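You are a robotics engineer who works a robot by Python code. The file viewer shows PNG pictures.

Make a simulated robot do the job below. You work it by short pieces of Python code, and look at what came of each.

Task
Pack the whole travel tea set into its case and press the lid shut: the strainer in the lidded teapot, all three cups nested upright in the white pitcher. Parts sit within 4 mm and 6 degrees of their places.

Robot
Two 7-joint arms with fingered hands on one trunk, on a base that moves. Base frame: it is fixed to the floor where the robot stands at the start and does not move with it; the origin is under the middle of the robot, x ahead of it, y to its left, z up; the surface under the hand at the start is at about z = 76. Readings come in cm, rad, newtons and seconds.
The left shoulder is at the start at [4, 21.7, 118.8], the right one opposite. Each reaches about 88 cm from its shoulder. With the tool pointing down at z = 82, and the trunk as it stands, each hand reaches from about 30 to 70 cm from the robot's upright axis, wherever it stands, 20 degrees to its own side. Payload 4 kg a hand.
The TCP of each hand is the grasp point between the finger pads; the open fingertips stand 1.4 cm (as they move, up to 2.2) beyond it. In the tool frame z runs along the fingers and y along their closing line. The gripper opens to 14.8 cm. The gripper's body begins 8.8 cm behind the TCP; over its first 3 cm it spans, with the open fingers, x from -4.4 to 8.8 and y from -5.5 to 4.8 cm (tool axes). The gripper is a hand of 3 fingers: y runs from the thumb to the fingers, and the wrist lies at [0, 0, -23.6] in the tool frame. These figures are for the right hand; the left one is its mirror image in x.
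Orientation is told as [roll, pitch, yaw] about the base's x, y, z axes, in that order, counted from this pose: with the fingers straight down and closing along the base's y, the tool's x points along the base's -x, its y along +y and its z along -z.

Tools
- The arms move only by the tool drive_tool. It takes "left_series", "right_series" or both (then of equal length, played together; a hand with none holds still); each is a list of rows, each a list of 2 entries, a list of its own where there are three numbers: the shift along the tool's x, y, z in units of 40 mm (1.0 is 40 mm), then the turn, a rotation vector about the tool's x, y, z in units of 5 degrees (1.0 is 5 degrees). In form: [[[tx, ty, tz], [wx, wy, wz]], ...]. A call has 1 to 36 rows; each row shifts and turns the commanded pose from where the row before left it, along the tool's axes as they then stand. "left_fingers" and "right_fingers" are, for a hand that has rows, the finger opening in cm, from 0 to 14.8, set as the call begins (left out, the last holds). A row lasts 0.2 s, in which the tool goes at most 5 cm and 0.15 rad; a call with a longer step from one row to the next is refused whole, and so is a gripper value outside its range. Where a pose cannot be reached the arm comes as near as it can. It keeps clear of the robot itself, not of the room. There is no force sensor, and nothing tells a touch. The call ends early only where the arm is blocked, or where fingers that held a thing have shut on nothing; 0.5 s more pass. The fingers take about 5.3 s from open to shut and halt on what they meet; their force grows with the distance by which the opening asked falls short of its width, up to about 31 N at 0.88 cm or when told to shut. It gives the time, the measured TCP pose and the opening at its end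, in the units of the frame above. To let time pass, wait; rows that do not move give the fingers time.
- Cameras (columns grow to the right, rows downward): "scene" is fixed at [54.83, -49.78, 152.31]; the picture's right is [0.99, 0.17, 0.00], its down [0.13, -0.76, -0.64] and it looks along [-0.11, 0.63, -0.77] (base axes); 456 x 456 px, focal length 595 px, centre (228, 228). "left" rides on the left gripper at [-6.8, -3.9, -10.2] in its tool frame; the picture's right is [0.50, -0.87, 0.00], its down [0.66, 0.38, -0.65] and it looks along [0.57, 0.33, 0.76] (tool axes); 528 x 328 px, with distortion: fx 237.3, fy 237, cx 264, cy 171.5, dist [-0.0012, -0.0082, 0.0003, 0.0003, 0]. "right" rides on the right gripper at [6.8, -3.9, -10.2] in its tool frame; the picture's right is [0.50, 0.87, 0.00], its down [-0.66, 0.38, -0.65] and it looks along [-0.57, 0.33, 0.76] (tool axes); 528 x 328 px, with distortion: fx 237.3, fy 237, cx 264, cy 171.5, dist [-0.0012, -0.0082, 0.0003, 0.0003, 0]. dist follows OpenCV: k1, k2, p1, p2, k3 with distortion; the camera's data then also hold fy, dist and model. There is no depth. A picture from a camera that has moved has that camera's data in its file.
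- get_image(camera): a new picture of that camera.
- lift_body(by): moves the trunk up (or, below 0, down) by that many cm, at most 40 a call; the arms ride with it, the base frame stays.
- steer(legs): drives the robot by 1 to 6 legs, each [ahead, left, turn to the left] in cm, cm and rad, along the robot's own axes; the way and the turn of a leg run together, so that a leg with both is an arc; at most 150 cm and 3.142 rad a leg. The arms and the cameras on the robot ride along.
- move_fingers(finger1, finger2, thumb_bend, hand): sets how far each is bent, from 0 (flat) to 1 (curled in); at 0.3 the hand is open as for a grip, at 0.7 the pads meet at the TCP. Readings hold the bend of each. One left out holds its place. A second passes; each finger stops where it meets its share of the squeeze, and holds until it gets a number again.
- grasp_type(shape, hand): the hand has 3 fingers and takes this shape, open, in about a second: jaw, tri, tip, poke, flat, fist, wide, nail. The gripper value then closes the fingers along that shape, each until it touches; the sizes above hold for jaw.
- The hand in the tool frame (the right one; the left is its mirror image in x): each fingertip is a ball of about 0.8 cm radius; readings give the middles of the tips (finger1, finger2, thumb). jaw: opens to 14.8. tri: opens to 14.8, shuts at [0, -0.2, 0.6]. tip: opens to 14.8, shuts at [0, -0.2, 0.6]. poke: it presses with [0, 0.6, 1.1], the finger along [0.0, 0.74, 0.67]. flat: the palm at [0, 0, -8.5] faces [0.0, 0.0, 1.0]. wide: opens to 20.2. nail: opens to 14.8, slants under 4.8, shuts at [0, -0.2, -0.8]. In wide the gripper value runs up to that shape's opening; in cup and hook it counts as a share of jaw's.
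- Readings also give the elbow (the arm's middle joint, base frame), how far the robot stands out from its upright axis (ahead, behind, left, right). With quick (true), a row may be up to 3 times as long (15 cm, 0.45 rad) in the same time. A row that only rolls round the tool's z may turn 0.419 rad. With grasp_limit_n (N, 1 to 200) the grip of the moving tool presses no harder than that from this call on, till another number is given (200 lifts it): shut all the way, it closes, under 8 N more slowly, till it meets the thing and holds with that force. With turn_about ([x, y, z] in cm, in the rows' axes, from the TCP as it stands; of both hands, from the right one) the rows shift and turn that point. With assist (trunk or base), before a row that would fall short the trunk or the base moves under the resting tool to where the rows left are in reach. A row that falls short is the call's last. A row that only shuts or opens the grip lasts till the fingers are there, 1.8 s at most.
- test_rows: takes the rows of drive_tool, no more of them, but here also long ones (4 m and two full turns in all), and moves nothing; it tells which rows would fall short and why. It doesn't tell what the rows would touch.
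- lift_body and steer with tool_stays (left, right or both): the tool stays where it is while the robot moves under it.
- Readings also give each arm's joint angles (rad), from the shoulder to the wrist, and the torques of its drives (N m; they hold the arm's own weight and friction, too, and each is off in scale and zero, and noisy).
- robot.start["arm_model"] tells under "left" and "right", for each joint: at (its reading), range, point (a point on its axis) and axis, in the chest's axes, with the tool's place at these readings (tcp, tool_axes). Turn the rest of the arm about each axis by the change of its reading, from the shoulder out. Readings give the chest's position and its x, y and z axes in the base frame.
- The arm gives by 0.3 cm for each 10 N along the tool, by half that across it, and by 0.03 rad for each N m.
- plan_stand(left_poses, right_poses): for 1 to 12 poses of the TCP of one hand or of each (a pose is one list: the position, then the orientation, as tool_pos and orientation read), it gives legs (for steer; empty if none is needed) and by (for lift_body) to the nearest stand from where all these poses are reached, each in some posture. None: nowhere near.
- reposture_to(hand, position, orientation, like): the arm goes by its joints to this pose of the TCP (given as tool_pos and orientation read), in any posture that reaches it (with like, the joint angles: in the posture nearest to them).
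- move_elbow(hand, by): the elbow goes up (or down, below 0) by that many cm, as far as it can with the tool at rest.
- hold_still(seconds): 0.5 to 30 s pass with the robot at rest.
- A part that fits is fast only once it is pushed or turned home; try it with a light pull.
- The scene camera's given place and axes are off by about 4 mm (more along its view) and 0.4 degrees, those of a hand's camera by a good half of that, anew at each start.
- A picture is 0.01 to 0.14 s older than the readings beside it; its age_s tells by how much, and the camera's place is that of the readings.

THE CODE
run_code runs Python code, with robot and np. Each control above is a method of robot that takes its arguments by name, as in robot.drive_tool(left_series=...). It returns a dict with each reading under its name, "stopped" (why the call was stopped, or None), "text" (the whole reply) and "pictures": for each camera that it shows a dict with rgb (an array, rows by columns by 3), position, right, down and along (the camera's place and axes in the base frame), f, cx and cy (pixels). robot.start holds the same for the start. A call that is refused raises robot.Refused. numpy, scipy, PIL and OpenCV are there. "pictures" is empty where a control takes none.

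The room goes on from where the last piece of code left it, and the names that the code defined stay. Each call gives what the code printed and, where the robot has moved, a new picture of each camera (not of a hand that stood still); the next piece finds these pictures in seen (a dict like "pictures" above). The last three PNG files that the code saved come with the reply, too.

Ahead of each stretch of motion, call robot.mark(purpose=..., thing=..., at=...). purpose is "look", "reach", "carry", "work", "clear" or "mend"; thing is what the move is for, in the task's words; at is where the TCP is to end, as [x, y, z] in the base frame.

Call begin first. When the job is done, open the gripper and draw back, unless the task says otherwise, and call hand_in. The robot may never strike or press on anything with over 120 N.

Request:
begin()

```text
The code runs in /workdir/runs/start0.
clock: 0.0
left_tool_pos: [39.57, 22.11, 102.29]
left_orientation: [-0.003, 0.004, -0.001]
left_grip_width: 14.79
left_shape: jaw
left_bend: [0.3, 0.3, 0.3]
left_fingertips: [[-7.12, 4.08, 0.63], [7.02, 4.13, 0.56], [0.0, -8.22, 0.61]]
left_joint angles: [1.609, 0.871, -1.346, 2.185, -2.182, 2.197, -1.014]
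left_joint torques: [13.78, 0.09, 6.36, -0.59, 0.04, -0.11, 0.03]
left_elbow: [29.84, 47.86, 120.39]
right_tool_pos: [44.14, -9.67, 105.1]
right_orientation: [0.002, 0.003, -0.002]
right_grip_width: 14.77
right_shape: jaw
right_bend: [0.3, 0.3, 0.3]
right_fingertips: [[7.15, 4.1, 0.62], [-7.09, 4.07, 0.6], [0.02, -8.2, 0.67]]
right_joint angles: [1.707, 0.494, -1.412, 1.908, -2.136, 2.159, 2.26]
right_joint torques: [18.33, -0.37, 7.55, -0.68, -0.07, 0.12, 0.04]
right_elbow: [37.35, -36.69, 123.66]
trunk travel left (down, up): [-35.8, 14.7]
robot x, y, heading: [0.17, -0.11, -0.007]
stands out: [52.5, 27.6, 54.8, 42.7]
chest position: [0.51, 0.08, 118.68]
chest axes: [[1.0, 0.0, -0.0045], [0.0, 1.0, -0.0006], [0.0045, 0.0006, 1.0]]
at 0 s; pictures: scene, right, left
```

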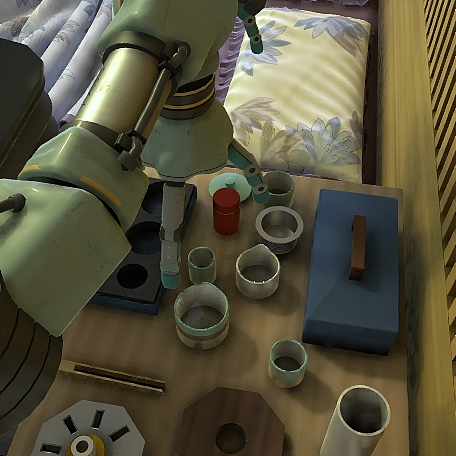

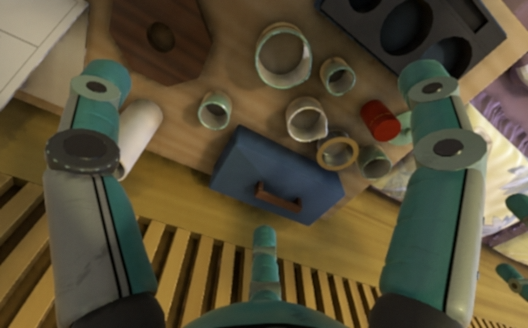

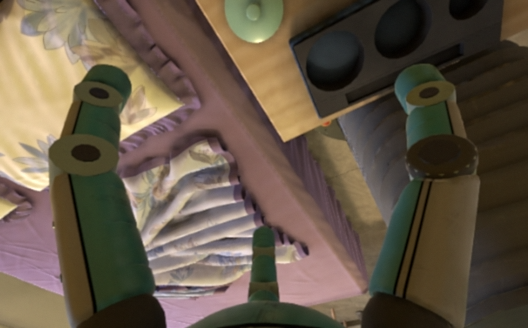

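```python
from PIL import Image
import cv2, json
P=robot.start['pictures']
print(robot.start.keys())
for k,v in P.items():
    print(k,{a:b for a,b in v.items() if a!='rgb'})
def up(p,name,s=3,box=None):
    im=Image.fromarray(np.array(p['rgb']).astype(np.uint8))
    if box: im=im.crop(box)
    im=im.resize((int(im.width*s),int(im.height*s)),Image.BICUBIC); im.save(name)
up(P['scene'],'s.png',4,(80,150,420,410))
up(P['right'],'r.png',4,(180,0,528,240))
up(P['left'],'l.png',4,(200,0,528,200))
print(robot.start['arm_model'])
```

```text
dict_keys(['stopped', 'text', 'clock', 'left_tool_pos', 'left_orientation', 'left_grip_width', 'left_shape', 'left_bend', 'left_fingertips', 'left_joint angles', 'left_joint torques', 'left_elbow', 'right_tool_pos', 'right_orientation', 'right_grip_width', 'right_shape', 'right_bend', 'right_fingertips', 'right_joint angles', 'right_joint torques', 'right_elbow', 'trunk travel left (down, up)', 'robot x, y, heading', 'stands out', 'chest position', 'chest axes', 'pictures', 'arm_model'])
scene {'position': array([ 54.83, -49.78, 152.31]), 'right': array([0.9858, 0.1682, 0.    ]), 'down': array([ 0.1295, -0.7591, -0.6379]), 'along': array([-0.1073,  0.6288, -0.7701]), 'f': 594.8, 'cx': 228.0, 'cy': 228.0, 'age_s': 0.043}
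right {'position': array([ 37.64, -13.44, 115.44]), 'right': array([-0.497 ,  0.8677,  0.0019]), 'down': array([0.6571, 0.375 , 0.6539]), 'along': array([ 0.5668,  0.3263, -0.7565]), 'f': 237.3, 'cx': 264.0, 'cy': 171.5, 'fy': 237.0, 'dist': array([-0.0012, -0.0082,  0.0003,  0.0003,  0.    ]), 'model': 'radial', 'age_s': 0.035}
left {'position': array([ 46.39,  18.16, 112.55]), 'right': array([-0.5007, -0.8656,  0.0013]), 'down': array([-0.6544,  0.3795,  0.6541]), 'along': array([-0.5667,  0.3267, -0.7564]), 'f': 237.3, 'cx': 264.0, 'cy': 171.5, 'fy': 237.0, 'dist': array([-0.0012, -0.0082,  0.0003,  0.0003,  0.    ]), 'model': 'radial', 'age_s': 0.042}
{'left': {'at': [1.60832, 0.87162, -1.34617, 2.18533, -2.18114, 2.19772, -1.01334], 'range': [[-1.15192, 2.96706], [-0.40143, 2.56563], [-2.56563, 2.56563], [0.03491, 2.51327], [-2.86234, 2.86234], [-2.86234, 2.86234], [-3.00197, 3.00197]], 'point': [[3.47, 14.57, 0.11], [3.47, 21.58, 0.11], [10.52, 29.97, 0.41], [29.17, 47.65, 1.88], [34.08, 39.96, 4.08], [38.43, 21.94, 7.7], [38.48, 21.94, 2.2]], 'axis': [[0.0, -1.0, -0.0006], [-0.042, -0.0006, 0.9991], [-0.6431, -0.7653, -0.0275], [0.2112, -0.1427, -0.967], [-0.2306, 0.9541, -0.1912], [0.4538, 0.7349, 0.5039], [-0.0077, -0.0003, 1.0]], 'slides': [False, False, False, False, False, False, False], 'tcp': [38.61, 21.94, -15.87], 'tool_axes': [[-1.0, -0.0005, -0.0077], [-0.0005, 1.0, 0.0003], [0.0077, 0.0003, -1.0]]}, 'right': {'at': [1.70641, 0.4941, -1.41215, 1.90834, -2.13628, 2.15984, 2.26055], 'range': [[-1.15192, 2.96706], [-0.40143, 2.56563], [-2.56563, 2.56563], [0.03491, 2.51327], [-2.86234, 2.86234], [-2.86234, 2.86234], [-3.00197, 3.00197]], 'point': [[3.47, -14.71, 0.09], [3.47, -21.73, 0.08], [13.02, -26.93, 1.43], [36.64, -36.44, 5.23], [40.69, -28.24, 7.31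], [43.11, -9.78, 10.5], [43.14, -9.77, 5.0]], 'axis': [[0.0, -1.0, -0.0006], [0.1396, 0.0006, -0.9902], [0.8717, -0.4744, 0.1226], [-0.2121, -0.1396, 0.9672], [0.128, 0.9772, 0.1691], [-0.5459, 0.6703, -0.5027], [0.0069, 0.0019, -1.0]], 'slides': [False, False, False, False, False, False, False], 'tcp': [43.27, -9.73, -13.07], 'tool_axes': [[-1.0, 0.0026, -0.0069], [0.0026, 1.0, 0.0019], [0.0069, 0.0019, -1.0]]}}
at 0 s; pictures: s.png, r.png, l.png
```

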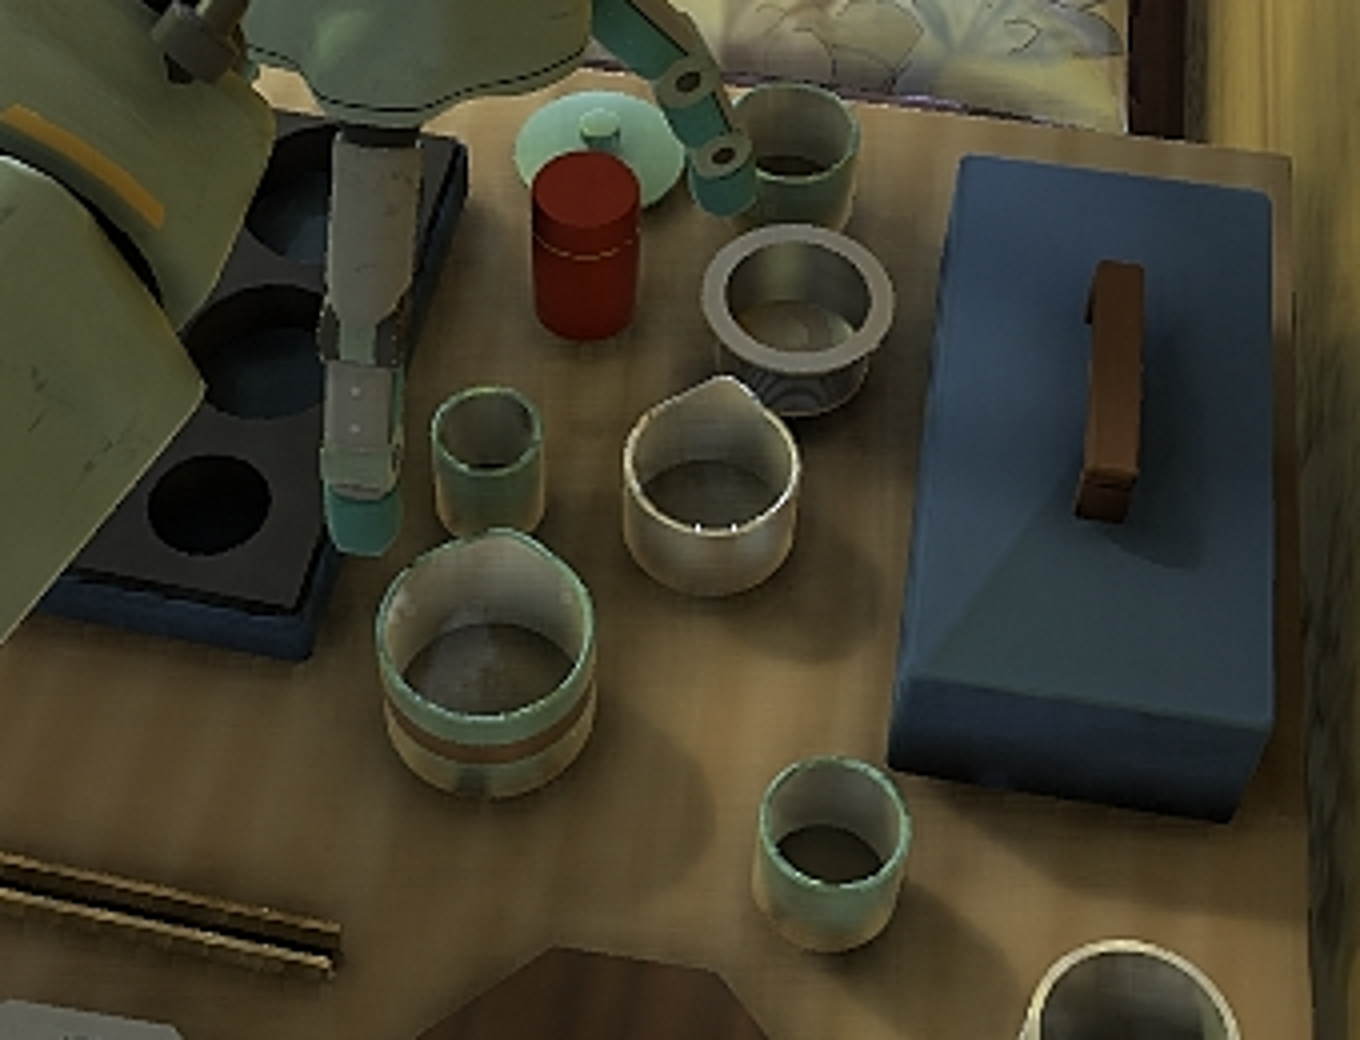

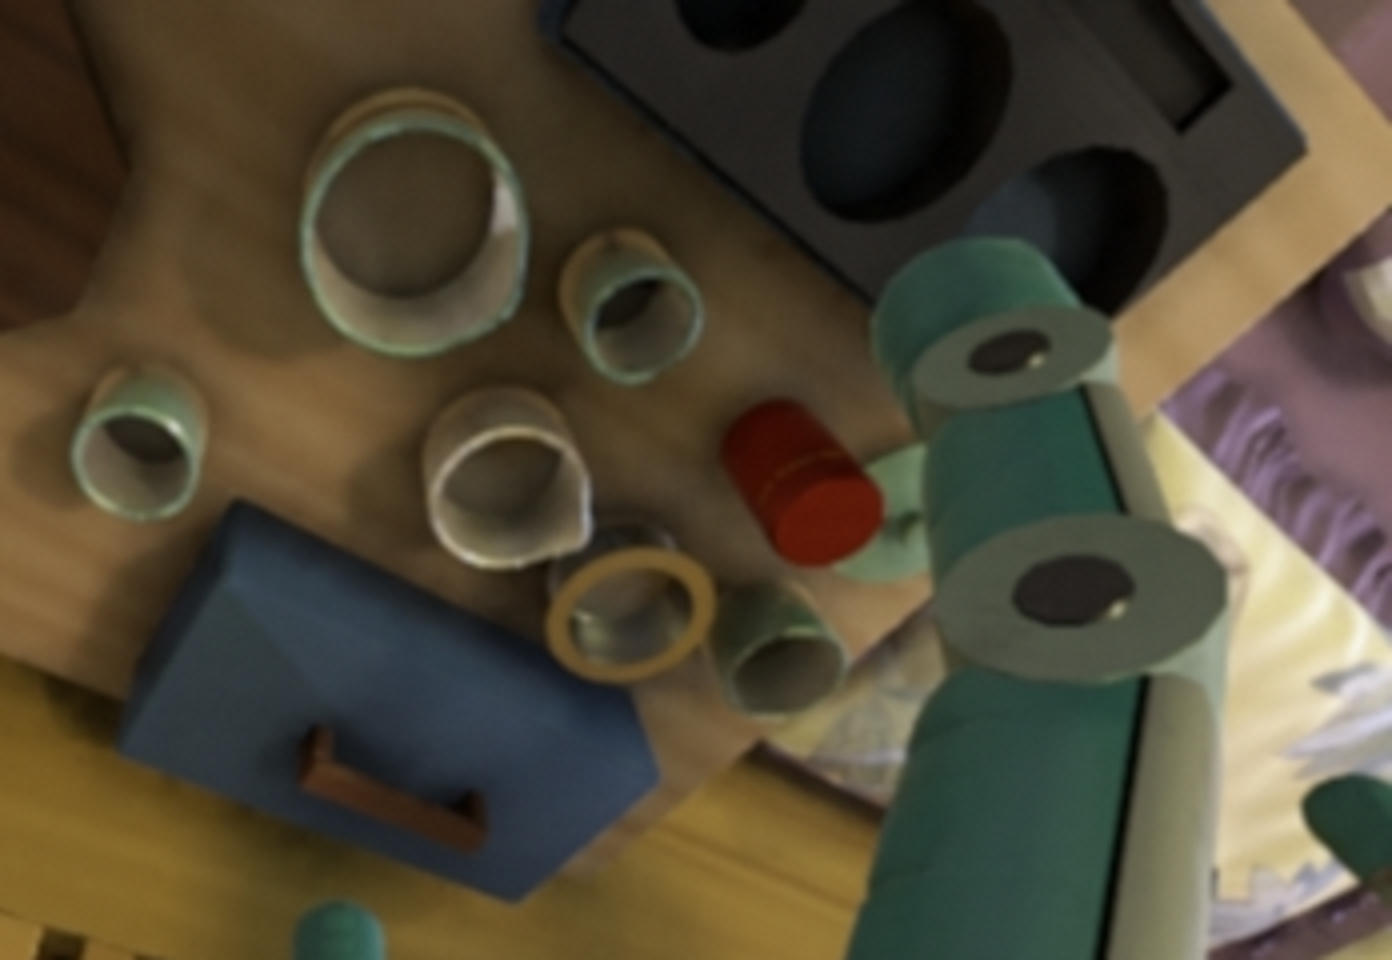

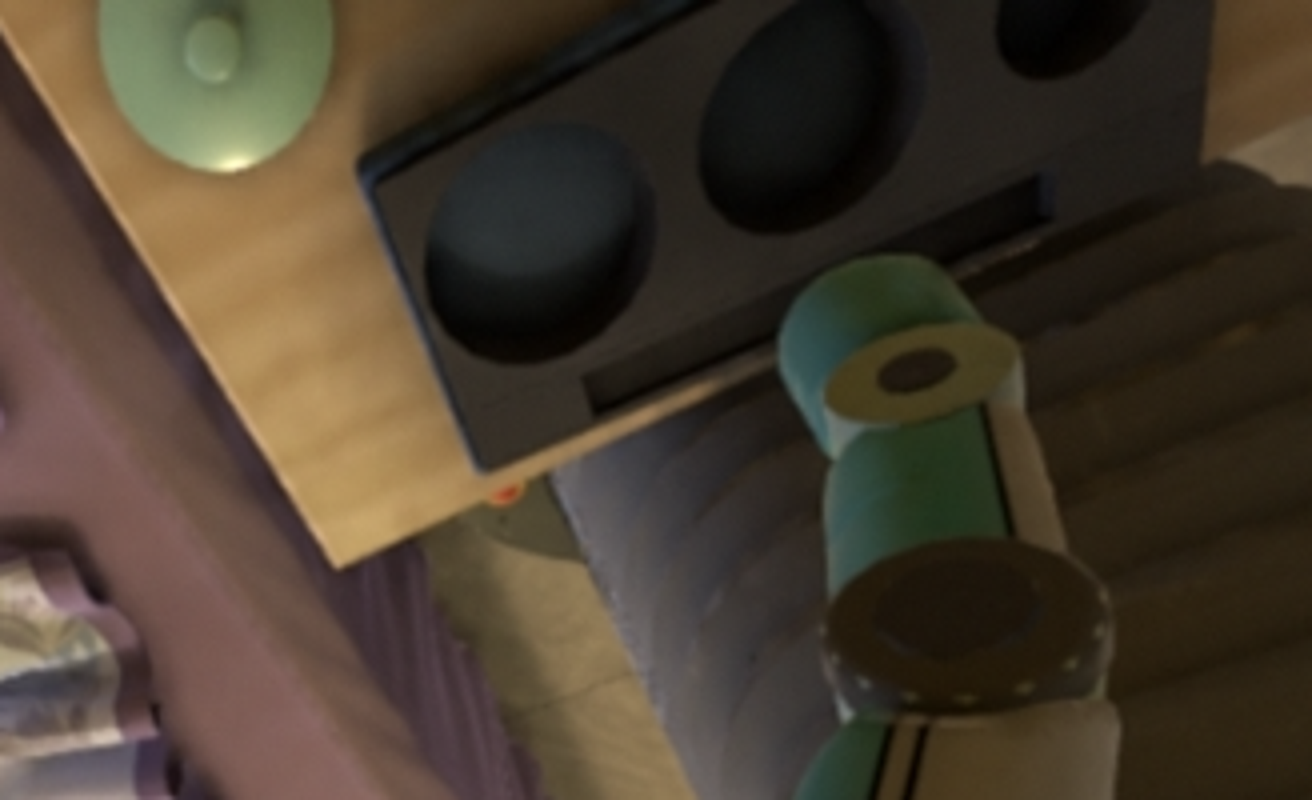

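```python
from scipy.spatial.transform import Rotation as Rot
from scipy.optimize import least_squares
from PIL import ImageDraw
def proj(c,X):
    X=np.atleast_2d(np.array(X,float))-np.array(c['position'])
    z=X@np.array(c['along']); x=X@np.array(c['right'])/z; y=X@np.array(c['down'])/z
    if 'dist' in c:
        k1,k2,p1,p2,k3=c['dist']; r2=x*x+y*y; d=1+k1*r2+k2*r2**2+k3*r2**3
        x,y=x*d+2*p1*x*y+p2*(r2+2*x*x), y*d+p1*(r2+2*y*y)+2*p2*x*y
    return np.stack([c['f']*x+c['cx'],c.get('fy',c['f'])*y+c['cy']],1)
def ray(c,u,v):
    x=(u-c['cx'])/c['f']; y=(v-c['cy'])/c.get('fy',c['f'])
    if 'dist' in c:
        k1,k2,p1,p2,k3=c['dist']; x0,y0=x,y
        for i in range(15):
            r2=x*x+y*y; d=1+k1*r2+k2*r2**2+k3*r2**3
            x,y=(x0-2*p1*x*y-p2*(r2+2*x*x))/d,(y0-p1*(r2+2*y*y)-2*p2*x*y)/d
    d=np.array(c['along'])+x*np.array(c['right'])+y*np.array(c['down'])
    return d/np.linalg.norm(d)
def back(c,u,v,z):
    d=ray(c,u,v); p=np.array(c['position']); return p+d*(z-p[2])/d[2]
def tri(obs):
    A=np.zeros((3,3));b=np.zeros(3)
    for c,u,v in obs:
        d=ray(c,u,v);M=np.eye(3)-np.outer(d,d);A+=M;b+=M@np.array(c['position'])
    X=np.linalg.solve(A,b)
    return X.round(2),[(proj(c,X)[0]-[u,v]).round(1) for c,u,v in obs]
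S0,R0,L0=P['scene'],P['right'],P['left']
s=lambda x,y:(S0,80+x/4,150+y/4)
r=lambda x,y:(R0,180+x/4,y/4)
l=lambda x,y:(L0,200+x/4,y/4)
print('cupA',tri([s(488,431),r(643,324)]))
print('cupB',tri([s(835,822),r(137,464)]))
print('cupC',tri([s(795,132),r(787,672)]))
print('strainer',tri([s(798,299),r(632,614)]))
print('caddy',tri([s(586,189),r(828,519)]))
print('pitcher',tri([s(711,463),r(510,497)]))
print('pot',tri([s(486,630),r(414,243)]))
print('knob',tri([s(600,122),l(211,50)]))
print('lidcorner',tri([s(962,157),r(660,775)]),tri([s(1272,725),r(120,748)]),tri([s(1270,195),r(520,903)]),tri([s(888,768),r(238,498)]))
print('case',tri([s(297,610),r(562,38)]),tri([s(455,140),l(375,182)]))
print('small pocket',tri([s(209,505),l(1075,20)]))
up(S0,'s.png',3)
up(R0,'r.png',3)
```

```text
cupA (array([42.48,  1.43, 82.44]), [array([ 1.7, -1.9]), array([-0.7, -2.7])])
cupB (array([ 56.72, -11.6 ,  81.31]), [array([ 2., -2.]), array([-0.9, -2.3])])
cupC (array([51.62, 18.47, 82.06]), [array([ 0. , -0.3]), array([-0.2, -0.2])])
strainer (array([52.78, 10.26, 81.53]), [array([ 0.4, -1.2]), array([-0.6, -0.9])])
caddy (array([44.27, 10.93, 85.42]), [array([ 0.2, -0.6]), array([-0.4, -0.5])])
pitcher (array([50.61,  1.94, 81.59]), [array([ 1.1, -1.7]), array([-0.8, -1.7])])
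pot (array([44.14, -6.79, 82.17]), [array([ 2.6, -1.9]), array([-0.6, -3.6])])
knob (array([43.24, 21.38, 78.14]), [array([1.1, 0.2]), array([1. , 1.6])])
lidcorner (array([58.35, 16.23, 84.08]), [array([ 0. , -0.1]), array([-0.1, -0.1])]) (array([70.45, -6.6 , 82.86]), [array([ 0.7, -1.2]), array([-0.4, -0.8])]) (array([70.49, 17.16, 83.26]), [array([ 0.2, -0.9]), array([-0.4, -0.5])]) (array([58.48, -6.75, 76.93]), [array([ 2.1, -2.4]), array([-0.9, -2.3])])
case (array([37.07, -5.58, 79.67]), [array([ 3.8, -1.7]), array([ 0.3, -5.7])]) (array([37.49, 18.66, 78.72]), [array([1.6, 0.5]), array([0.9, 2.1])])
small pocket (array([31.7 , -1.29, 78.64]), [array([-1.4, -0.6]), array([-0.3, -2. ])])
at 0 s; pictures: s.png, r.png
```

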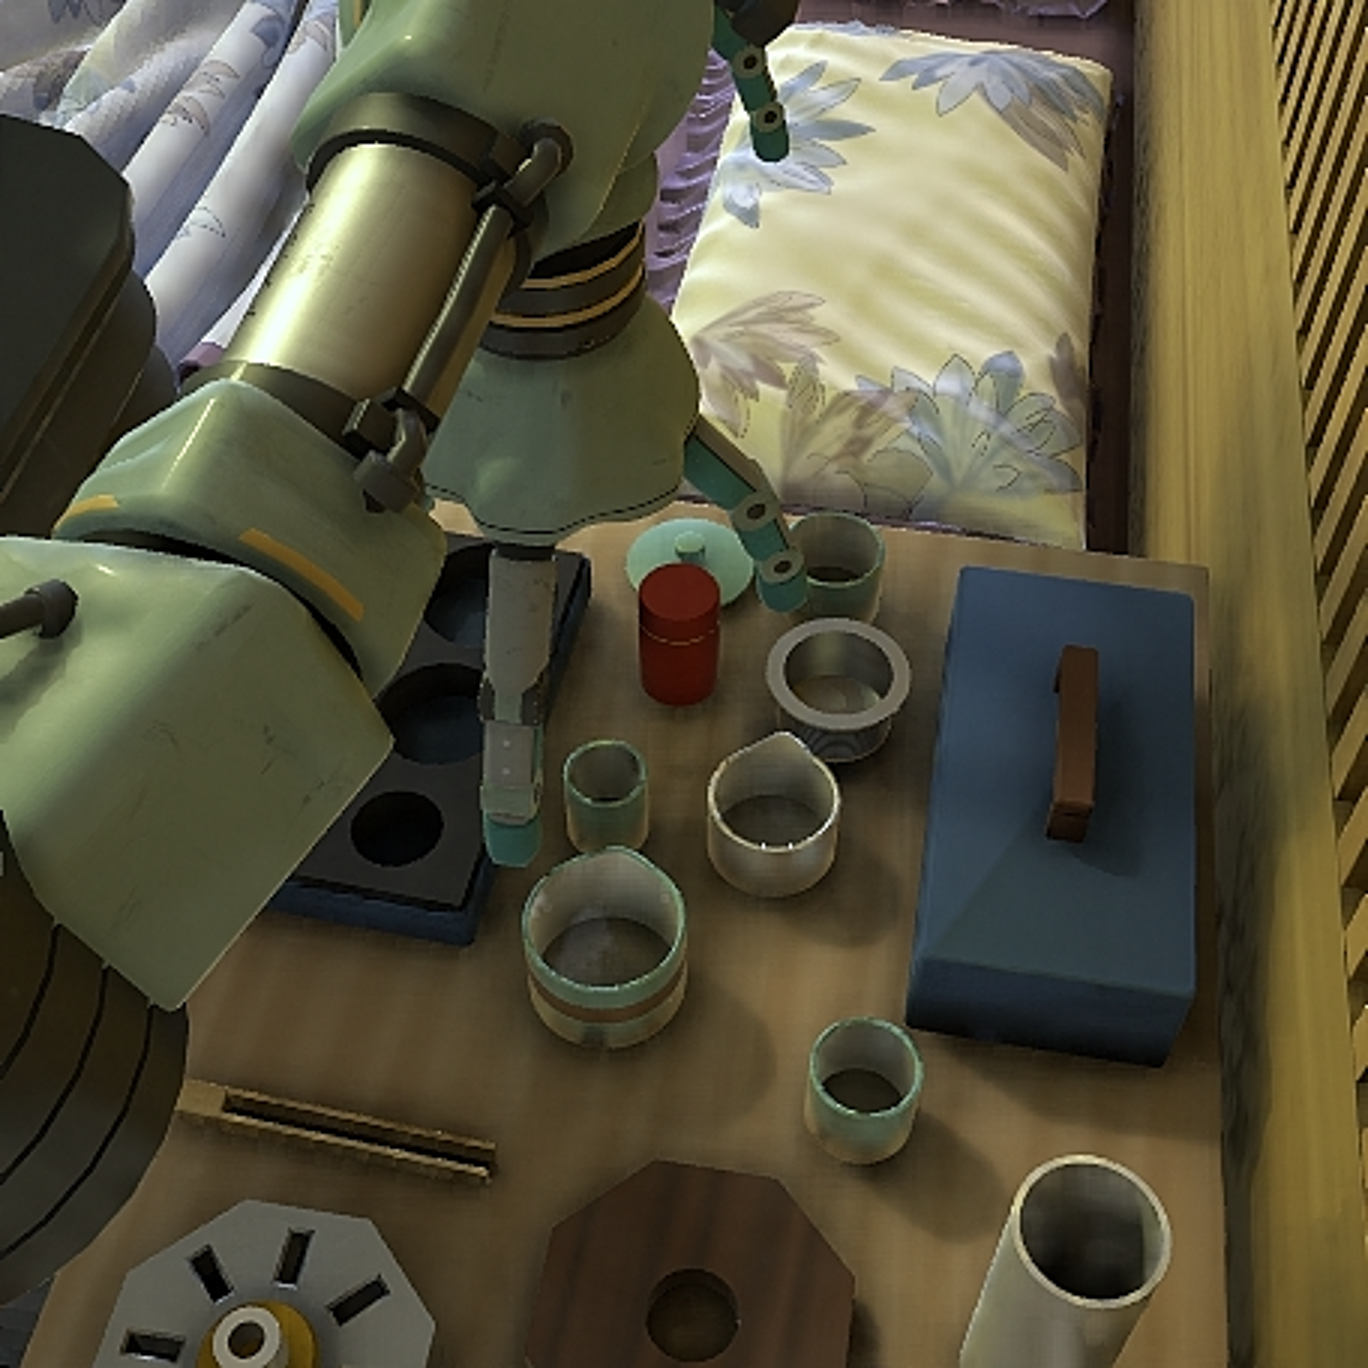

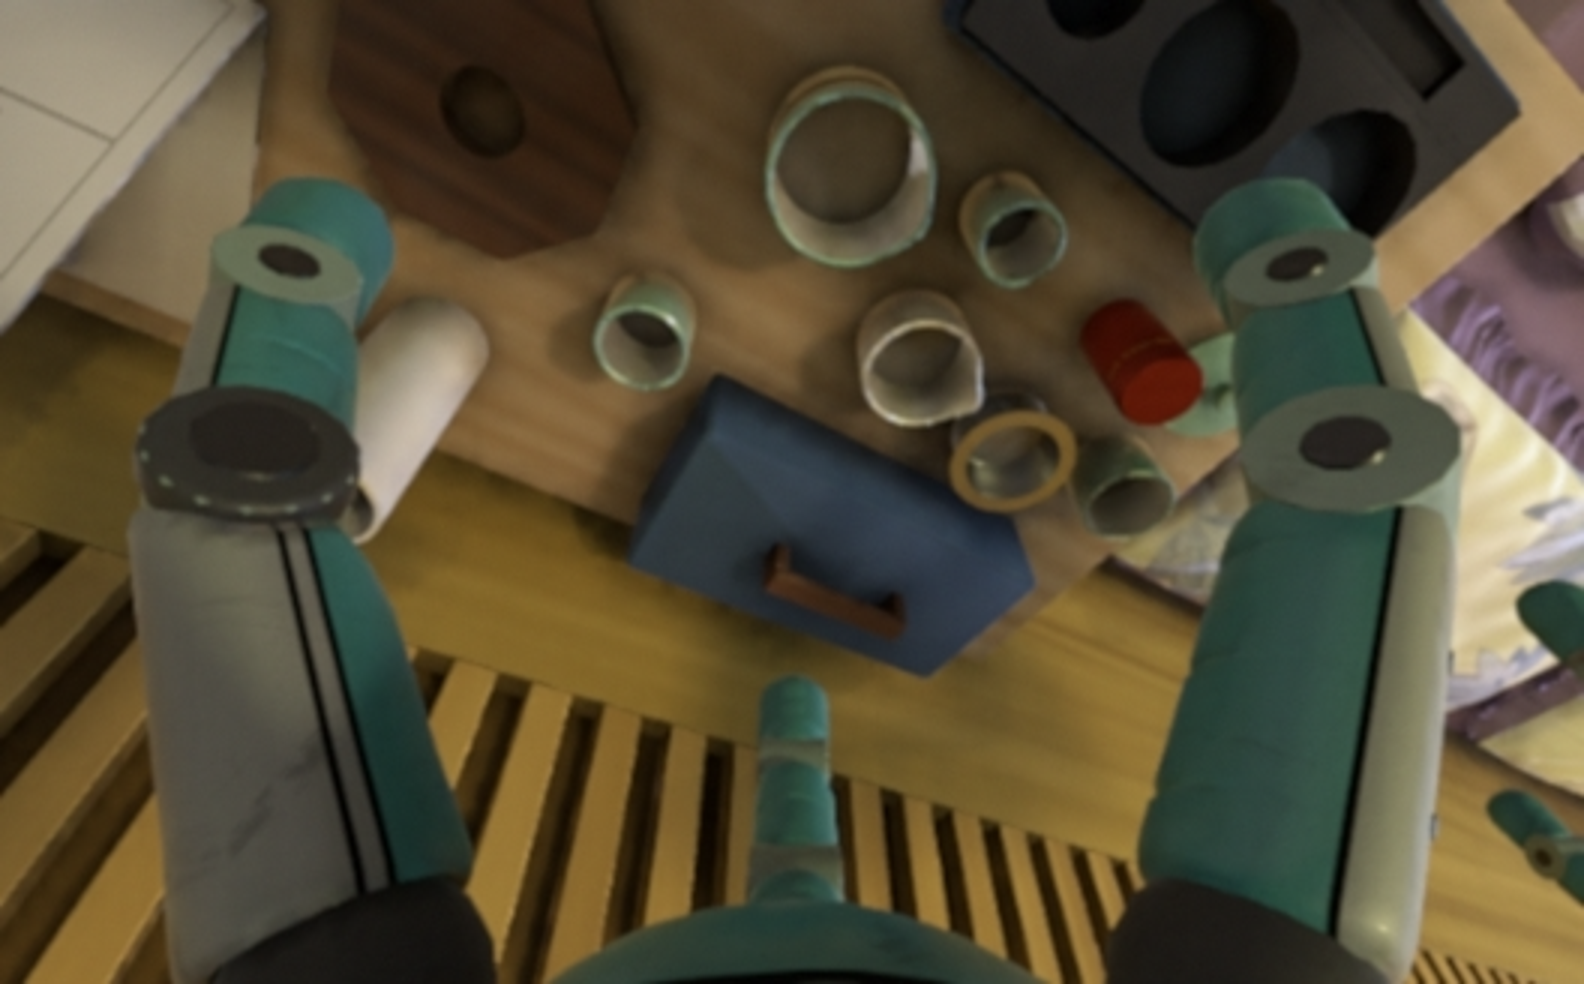

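```python
from scipy.ndimage import map_coordinates, gaussian_filter
def samp(c,uv,order=3):
    im=np.array(c['rgb']).astype(float)
    return np.stack([map_coordinates(im[...,k],[uv[...,1]-.5,uv[...,0]-.5],order=order,cval=0) for k in range(3)],-1)
def ortho(c,z,xr,yr,res=40,gamma=1.0,grid=1,name=None,circles=(),polys=()):
    xs=np.arange(xr[0],xr[1],1/res)+.5/res; ys=np.arange(yr[1],yr[0],-1/res)-.5/res
    X,Y=np.meshgrid(xs,ys); uv=proj(c,np.stack([X.ravel(),Y.ravel(),np.full(X.size,z)],1)).reshape(X.shape+(2,))
    im=255*(np.clip(samp(c,uv),0,255)/255)**gamma
    im=Image.fromarray(im.astype(np.uint8)); d=ImageDraw.Draw(im)
    T=lambda x,y:((x-xr[0])*res,(yr[1]-y)*res)
    if grid:
        for x in np.arange(np.ceil(xr[0]),xr[1],grid):
            d.text((T(x,0)[0]+2,2),'%g'%x,fill=(255,255,0))
            for y in np.arange(np.ceil(yr[0]),yr[1],grid):
                a,b=T(x,y); d.rectangle([a-1,b-1,a,b],fill=(255,255,0))
        for y in np.arange(np.ceil(yr[0]),yr[1],grid): d.text((2,T(0,y)[1]-5),'%g'%y,fill=(255,255,0))
    for x,y,rr in circles:
        a,b=T(x,y); d.ellipse([a-rr*res,b-rr*res,a+rr*res,b+rr*res],outline=(255,0,0))
    for p in polys: d.line([T(*q[:2]) for q in list(p)+[p[0]]],fill=(255,0,0))
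    if name: im.save(name)
    return im
def hcat(ims,name):
    W=sum(i.width for i in ims);H=max(i.height for i in ims);o=Image.new('RGB',(W,H));x=0
    for i in ims:o.paste(i,(x,0));x+=i.width
    o.save(name)
hcat([ortho(c,78.8,(23,40),(-8,22),32,0.5) for c in (S0,R0,L0)],'a.png')
hcat([ortho(c,81.5,(38,61),(-16,25),28,0.8) for c in (S0,R0)],'b.png')
ortho(S0,77,(22,45),(-23,-11),50,0.8,name='c.png')
g=robot.get_image(camera='right'); print(g['text']); print({a:b for a,b in g['pictures']['right'].items() if a!='rgb'})
print(np.abs(g['pictures']['right']['rgb'].astype(float)-R0['rgb']).mean())
```

```text
taken
{'position': array([ 37.64, -13.44, 115.44]), 'right': array([-0.497 ,  0.8677,  0.0019]), 'down': array([0.6571, 0.375 , 0.6539]), 'along': array([ 0.5668,  0.3263, -0.7565]), 'f': 237.3, 'cx': 264.0, 'cy': 171.5, 'fy': 237.0, 'dist': array([-0.0012, -0.0082,  0.0003,  0.0003,  0.    ]), 'model': 'radial', 'age_s': 0.035}
2.8605336905641785
at 0 s; pictures: a.png, b.png, c.png
```

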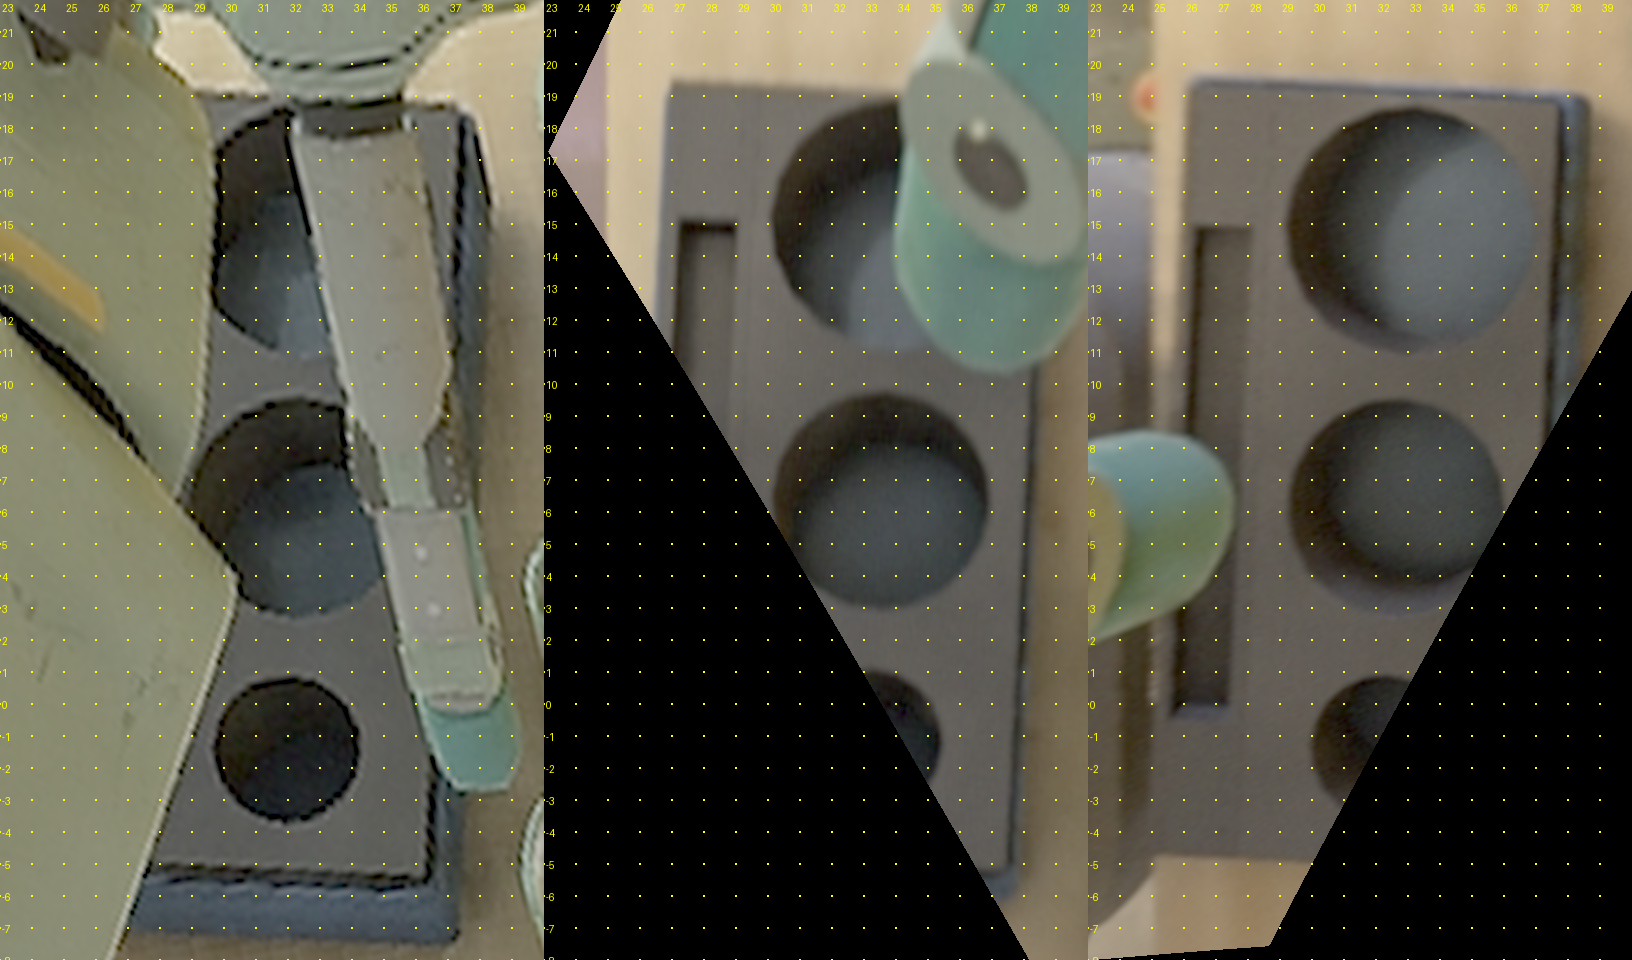

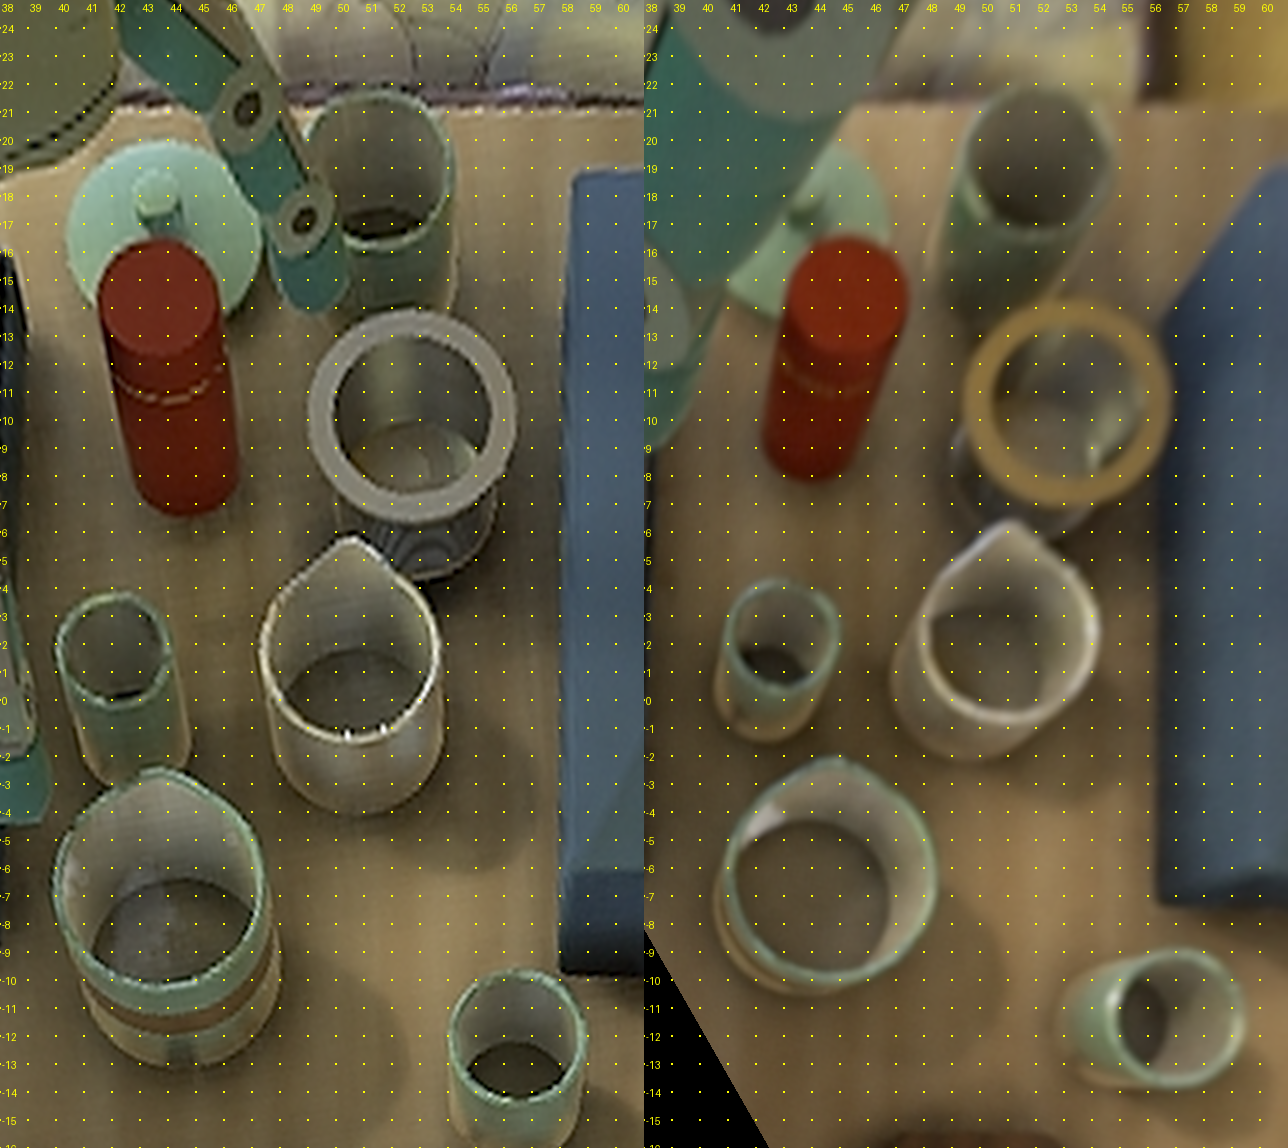

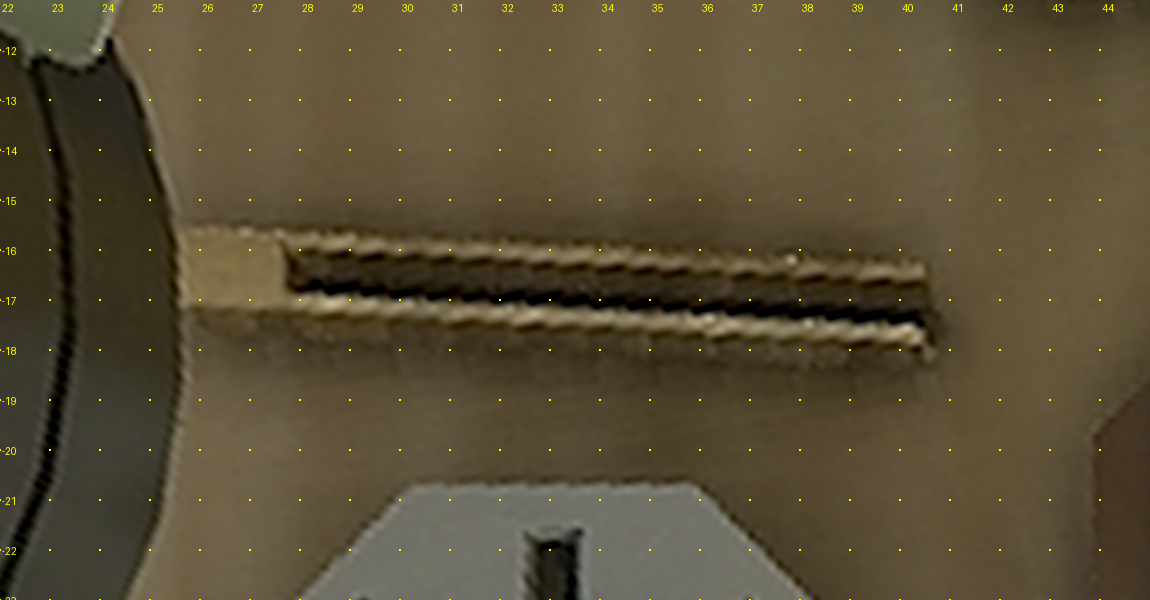

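```python
RD=np.diag([-1.,1,-1])
def Rof(o): return Rot.from_euler('xyz',o).as_matrix()@RD
def Ry(deg): return Rof([0,0,np.radians(deg)])
def row(p0,Ra,p1,Rb):
    return [list(map(float,Ra.T@(np.array(p1)-p0)/4)),list(map(float,np.degrees(Rot.from_matrix(Ra.T@Rb).as_rotvec())/5))]
st=robot.start
def test(h,pts,st_=None):
    s_=st_ or st
    p=np.array(s_[h+'_tool_pos']);R=Rof(s_[h+'_orientation']);rows=[]
    for q in pts:
        Rb=Ry(q[3]); rows.append(row(p,R,q[:3],Rb)); p=np.array(q[:3],float);R=Rb
    try: return robot.test_rows(**{h+'_series':rows})['text']
    except robot.Refused as e: return 'REF '+str(e)
for h,n,q in [('right','tongs',(33,-17,78,-3)),('right','slot',(26.7,7.3,80,87)),('right','slot-33',(26.7,7.3,80,-33)),('right','slot27',(26.7,7.3,80,27)),('right','slot147',(26.7,7.3,80,147)),('right','farpocket',(33,14.8,83,0)),('right','cupC',(51.6,18.5,82,0)),('right','cupB',(56.7,-11.6,82,0)),('right','caselid',(64.5,5,86,90)),('right','strainer',(52.8,10.3,82,30)),
 ('left','slot',(26.7,7.3,80,87)),('left','slot',(26.7,7.3,80,-93)),('left','farpocket',(33,14.8,83,0)),('left','cupB',(56.7,-11.6,82,0)),('left','caselid',(64.5,5,86,90)),('left','caselid up',(64.5,5,100,90)),('left','case',(31.5,7,100,87)),('left','case',(31.5,7,88,87))]:
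    print(h,n,test(h,[q]))
for h in ('left','right'):
    c=P[h];R=Rof(st[h+'_orientation'])
    print(R.T@(c['position']-st[h+'_tool_pos']),R.T@c['right'],R.T@c['down'],R.T@c['along'])
```

```text
right tongs every row is in reach
right fingertips at the last pose, as now bent (base frame): [[26.1, -12.5, 77.5], [40.3, -13.3, 77.6], [32.6, -25.2, 77.6]]
right slot every row is in reach
right fingertips at the last pose, as now bent (base frame): [[22.2, 0.4, 79.5], [23.0, 14.6, 79.5], [34.9, 6.9, 79.5]]
right slot-33 right hand would fall short: row 1 (row 1: joint 5, 7 at its end (1 is at the shoulder); short by 7.7 cm and 0.14 rad; another posture of the arm reaches the last pose; with assist the robot looks for a place from which the rows are in reach)
right fingertips at the last pose, as now bent (base frame): [[23.0, 14.6, 79.5], [34.9, 6.9, 79.5], [22.2, 0.4, 79.5]]
right slot27 right hand would fall short: row 1 (row 1: the arm would meet the robot's body; short by 2.9 cm and 0.035 rad; the last pose is in reach with the trunk moved by -15.0 cm; with assist the robot looks for a place from which the rows are in reach)
right fingertips at the last pose, as now bent (base frame): [[18.5, 7.7, 79.5], [31.2, 14.2, 79.5], [30.4, 0.0, 79.5]]
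right slot147 right hand would fall short: row 1 (row 1: the arm would meet the robot's body; short by 2.3 cm and 0.175 rad; the last pose is in reach with the trunk moved by -15.0 cm; with assist the robot looks for a place from which the rows are in reach)
right fingertips at the last pose, as now bent (base frame): [[30.4, 0.0, 79.5], [18.5, 7.7, 79.5], [31.2, 14.2, 79.5]]
right farpocket right hand would fall short: row 1 (row 1: the arm would meet the other arm; short by 3.0 cm and 0.0 rad; another posture of the arm reaches the last pose; with assist the robot looks for a place from which the rows are in reach)
right fingertips at the last pose, as now bent (base frame): [[25.9, 18.9, 82.5], [40.1, 18.9, 82.6], [33.0, 6.6, 82.6]]
right cupC right hand would fall short: row 1 (row 1: joint 2 at its end (1 is at the shoulder); short by 0.5 cm and 0.0 rad; the last pose is in reach with the trunk moved by -15.0 cm; with assist the robot looks for a place from which the rows are in reach)
right fingertips at the last pose, as now bent (base frame): [[44.5, 22.6, 81.6], [58.7, 22.6, 81.6], [51.6, 10.3, 81.6]]
right cupB every row is in reach
right fingertips at the last pose, as now bent (base frame): [[49.6, -7.5, 81.6], [63.8, -7.5, 81.6], [56.7, -19.8, 81.6]]
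right caselid right hand would fall short: row 1 (row 1: the arm is stretched; short by 2.4 cm and 0.105 rad; no clear posture reaches the last pose from here; it does with the base 10.0 cm ahead and 0.0 to the left; it does with the tool turned by [0.0, -0.524, 0.0] rad about the base axes; with assist the robot looks for a place from which the rows are in reach)
right fingertips at the last pose, as now bent (base frame): [[60.4, -2.1, 85.6], [60.4, 12.1, 85.6], [72.7, 5.0, 85.6]]
right strainer every row is in reach
right fingertips at the last pose, as now bent (base frame): [[44.6, 10.3, 81.6], [56.9, 17.4, 81.6], [56.9, 3.2, 81.6]]
left slot every row is in reach
left fingertips at the last pose, as now bent (base frame): [[22.9, 14.5, 79.5], [22.2, 0.4, 79.5], [34.8, 6.8, 79.5]]
left slot left hand would fall short: row 1 (row 1: the arm would meet the robot's body; short by 3.5 cm and 0.175 rad; the last pose is in reach with the trunk moved by -15.0 cm; with assist the robot looks for a place from which the rows are in reach)
left fingertips at the last pose, as now bent (base frame): [[30.4, -0.1, 79.5], [31.1, 14.1, 79.6], [18.5, 7.6, 79.5]]
left farpocket every row is in reach
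left fingertips at the last pose, as now bent (base frame): [[40.0, 18.8, 82.6], [25.8, 18.8, 82.5], [32.9, 6.5, 82.5]]
left cupB left hand would fall short: row 1 (row 1: the arm would meet the other arm; short by 12.9 cm and 0.0 rad; the last pose is in reach with the trunk moved by -10.0 cm; with assist the robot looks for a place from which the rows are in reach)
left fingertips at the last pose, as now bent (base frame): [[63.8, -7.5, 81.6], [49.6, -7.5, 81.6], [56.7, -19.8, 81.6]]
left caselid every row is in reach
left fingertips at the last pose, as now bent (base frame): [[60.3, 12.1, 85.7], [60.3, -2.1, 85.6], [72.6, 5.0, 85.7]]
left caselid up every row is in reach
left fingertips at the last pose, as now bent (base frame): [[60.3, 12.0, 99.7], [60.3, -2.2, 99.6], [72.6, 5.0, 99.7]]
left case every row is in reach
left fingertips at the last pose, as now bent (base frame): [[27.6, 14.2, 99.5], [26.9, 0.0, 99.5], [39.6, 6.5, 99.6]]
left case every row is in reach
left fingertips at the last pose, as now bent (base frame): [[27.7, 14.2, 87.5], [27.0, 0.0, 87.5], [39.6, 6.5, 87.6]]
[ -6.78285211  -3.97402188 -10.27533782] [ 0.49983535 -0.86609427  0.00329764] [ 0.65739033  0.37688928 -0.65260926] [0.56399629 0.32840765 0.75768024]
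[  6.52343774  -3.76234395 -10.3280215 ] [0.49873786 0.86670334 0.00132962] [-0.65438404  0.37762443 -0.65511216] [-0.56841322  0.3259227   0.75545152]
at 0 s; pictures: scene
```

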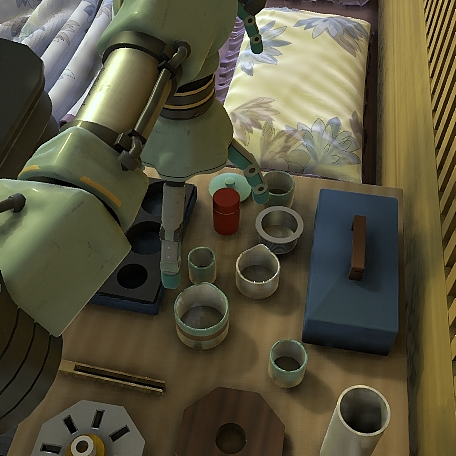

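```python
CMD={h:[np.array(st[h+'_tool_pos'],float),Ry(0),0.0] for h in('left','right')}
CMD['right'][0]=np.array([44.28,-9.6,105.17])
LOG=[];V={};last=st
def avg(cam,n=6):
    gs=[robot.get_image(camera=cam)['pictures'][cam] for i in range(n)]
    c=dict(gs[-1]); c['rgb']=np.mean([np.array(g['rgb'],float) for g in gs],0); c['cam']=cam
    if cam!='scene':
        c['tp']=np.array(last[cam+'_tool_pos']);c['tR']=Rof(last[cam+'_orientation']);c['cp']=CMD[cam][0].copy();c['cR']=CMD[cam][1].copy();c['tips']=np.array(last[cam+'_fingertips'])
    c['st']={k:v for k,v in last.items() if k not in('pictures','text','arm_model')}
    return c
V['S0']=avg('scene');V['R0']=avg('right');V['L0']=avg('left')
def curve(h,wps,blend=5.0):
    pts=[np.r_[CMD[h][0],CMD[h][2]]]+[np.array(w,float) for w in wps]
    out=[pts[0]]
    for i in range(1,len(pts)-1):
        a,b,c=pts[i-1],pts[i],pts[i+1]
        la,lb=np.linalg.norm((a-b)[:3])+1e-9,np.linalg.norm((c-b)[:3])+1e-9
        bl=blend[i-1] if hasattr(blend,'__len__') else blend
        A=b+(a-b)*min(bl/la,.5 if i>1 else .9);C=b+(c-b)*min(bl/lb,.5 if i<len(pts)-2 else .9)
        for t in np.linspace(0,1,20): out.append((1-t)**2*A+2*t*(1-t)*b+t*t*C)
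    out.append(pts[-1]); out=np.array(out)
    d=np.diff(out,axis=0); L=np.r_[0,np.cumsum(np.sqrt((d[:,:3]**2).sum(1)+(d[:,3]*0.3)**2)+1e-9)]
    return out,L
def plan(h,wps,n,blend=5.0,pre=0,post=0,tilt=None):
    out,L=curve(h,wps,blend)
    t=(np.arange(n)+.5)/n; v=np.minimum(1,np.sin(np.pi*t)*1.5); s_=np.cumsum(v)/v.sum()
    Q=np.stack([np.interp(s_*L[-1],L,out[:,k]) for k in range(4)],1)
    p,R=CMD[h][0],CMD[h][1]; t0=Rot.from_matrix(R@Ry(CMD[h][2]).T).as_rotvec(); t1=t0 if tilt is None else np.array(tilt,float)
    Z=[[0.,0.,0.],[0.,0.,0.]]; rows=[Z]*pre
    for q,u in zip(Q,s_):
        Rb=Rot.from_rotvec(t0+(t1-t0)*u).as_matrix()@Ry(q[3]); rows.append(row(p,R,q[:3],Rb)); p,R=q[:3].copy(),Rb
    return rows+[Z]*post,[p,R,Q[-1][3]]
def show(h):
    print(h,'cmd',CMD[h][0].round(2),round(CMD[h][2],1),'read',last[h+'_tool_pos'],np.degrees(last[h+'_orientation']).round(2),'w',last[h+'_grip_width'],last[h+'_fingertips'],'q',last[h+'_joint angles'],'tq',last[h+'_joint torques'])
def run(plans,check=True,**kw):
    global last
    a={h+'_series':p[0] for h,p in plans.items()}
    if check:
        t=robot.test_rows(**a)['text']
        if 'every row is in reach' not in t: print(t); raise RuntimeError('not in reach')
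    last=robot.drive_tool(**a,**kw)
    for h,p in plans.items():
        CMD[h]=p[1]; LOG.append((h,p[1],{k:v for k,v in last.items() if k!='pictures'},{k:v for k,v in last['pictures'].get(h,{}).items() if k!='rgb'})); show(h)
    print('t',last['clock'],'stopped',last['stopped'],'chest',last['chest position'])
    if last['stopped']: print(last['text']); raise RuntimeError('stopped')
robot.mark(purpose='reach',thing='tongs',at=[32.5,-16.5,85])
run({'right':plan('right',[(33,-16.3,93,-3),(32.8,-16.3,85,-3)],17,6),'left':plan('left',[(47,36,102,0)],17)},right_fingers=4.2)
print(last['text'])
V['S1']=avg('scene');V['R1']=avg('right');V['L1']=avg('left')
for k in('R1','L1'):
    c=V[k];print(c['tR'].T@(c['position']-c['tp']),c['cR'].T@(c['position']-c['cp']),c['tR'].T@c['along'])
up(V['R1'],'r.png',3);up(V['S1'],'s.png',3)
```

```text
right cmd [ 32.8 -16.3  85. ] -3.0 read [32.56, -16.36, 85.13] [-0.17  0.11 -3.27] w 4.21 [[2.46, 1.47, 0.61], [-2.48, 1.49, 0.58], [-0.01, -2.86, 0.63]] q [1.229, 0.747, -1.566, 2.388, -2.546, 1.951, 2.627] tq [14.77, 1.7, 5.74, 1.84, 0.04, 0.1, -0.07]
left cmd [ 47.  36. 102.] 0.0 read [46.87, 36.01, 102.27] [-0.17  0.23 -0.06] w 14.79 [[-7.12, 4.08, 0.63], [7.02, 4.13, 0.56], [0.0, -8.22, 0.61]] q [1.7, 1.065, -1.51, 1.792, -2.21, 2.138, -1.571] tq [14.63, -0.91, 6.18, 0.52, 0.16, 0.0, 0.11]
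t 4.8 stopped None chest [0.58, 0.06, 118.67]
clock: 4.8
left_tool_pos: [46.87, 36.01, 102.27]
left_orientation: [-0.003, 0.004, -0.001]
left_grip_width: 14.79
left_shape: jaw
left_bend: [0.3, 0.3, 0.3]
left_fingertips: [[-7.12, 4.08, 0.63], [7.02, 4.13, 0.56], [0.0, -8.22, 0.61]]
left_joint angles: [1.7, 1.065, -1.51, 1.792, -2.21, 2.138, -1.571]
left_joint torques: [14.63, -0.91, 6.18, 0.52, 0.16, 0.0, 0.11]
left_elbow: [24.05, 52.07, 121.47]
right_tool_pos: [32.56, -16.36, 85.13]
right_orientation: [-0.003, 0.002, -0.057]
right_grip_width: 4.21
right_shape: jaw
right_bend: [0.59, 0.59, 0.59]
right_fingertips: [[2.46, 1.47, 0.61], [-2.48, 1.49, 0.58], [-0.01, -2.86, 0.63]]
right_joint angles: [1.229, 0.747, -1.566, 2.388, -2.546, 1.951, 2.627]
right_joint torques: [14.77, 1.7, 5.74, 1.84, 0.04, 0.1, -0.07]
right_elbow: [31.22, -44.26, 109.03]
left joints allow a turn about the tool's z of: [1.571, -5.061]
right joints allow a turn about the tool's z of: [0.698, -6.283]
trunk travel left (down, up): [-35.8, 14.7]
robot x, y, heading: [0.17, -0.11, -0.007]
stands out: [56.4, 27.6, 59.1, 50.5]
chest position: [0.58, 0.06, 118.67]
chest axes: [[1.0, 0.0, -0.0039], [0.0, 1.0, -0.0006], [0.0039, 0.0006, 1.0]]
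[  6.62928999  -3.75343897 -10.29554807] [  6.86239597  -3.76430891 -10.45      ] [-0.56744933  0.32673689  0.75588981]
[ -6.78338211  -4.02366163 -10.15518953] [ -6.69  -3.99 -10.41] [0.56499468 0.32680667 0.75768903]
at 5 s; pictures: scene, right, left, r.png, s.png
```

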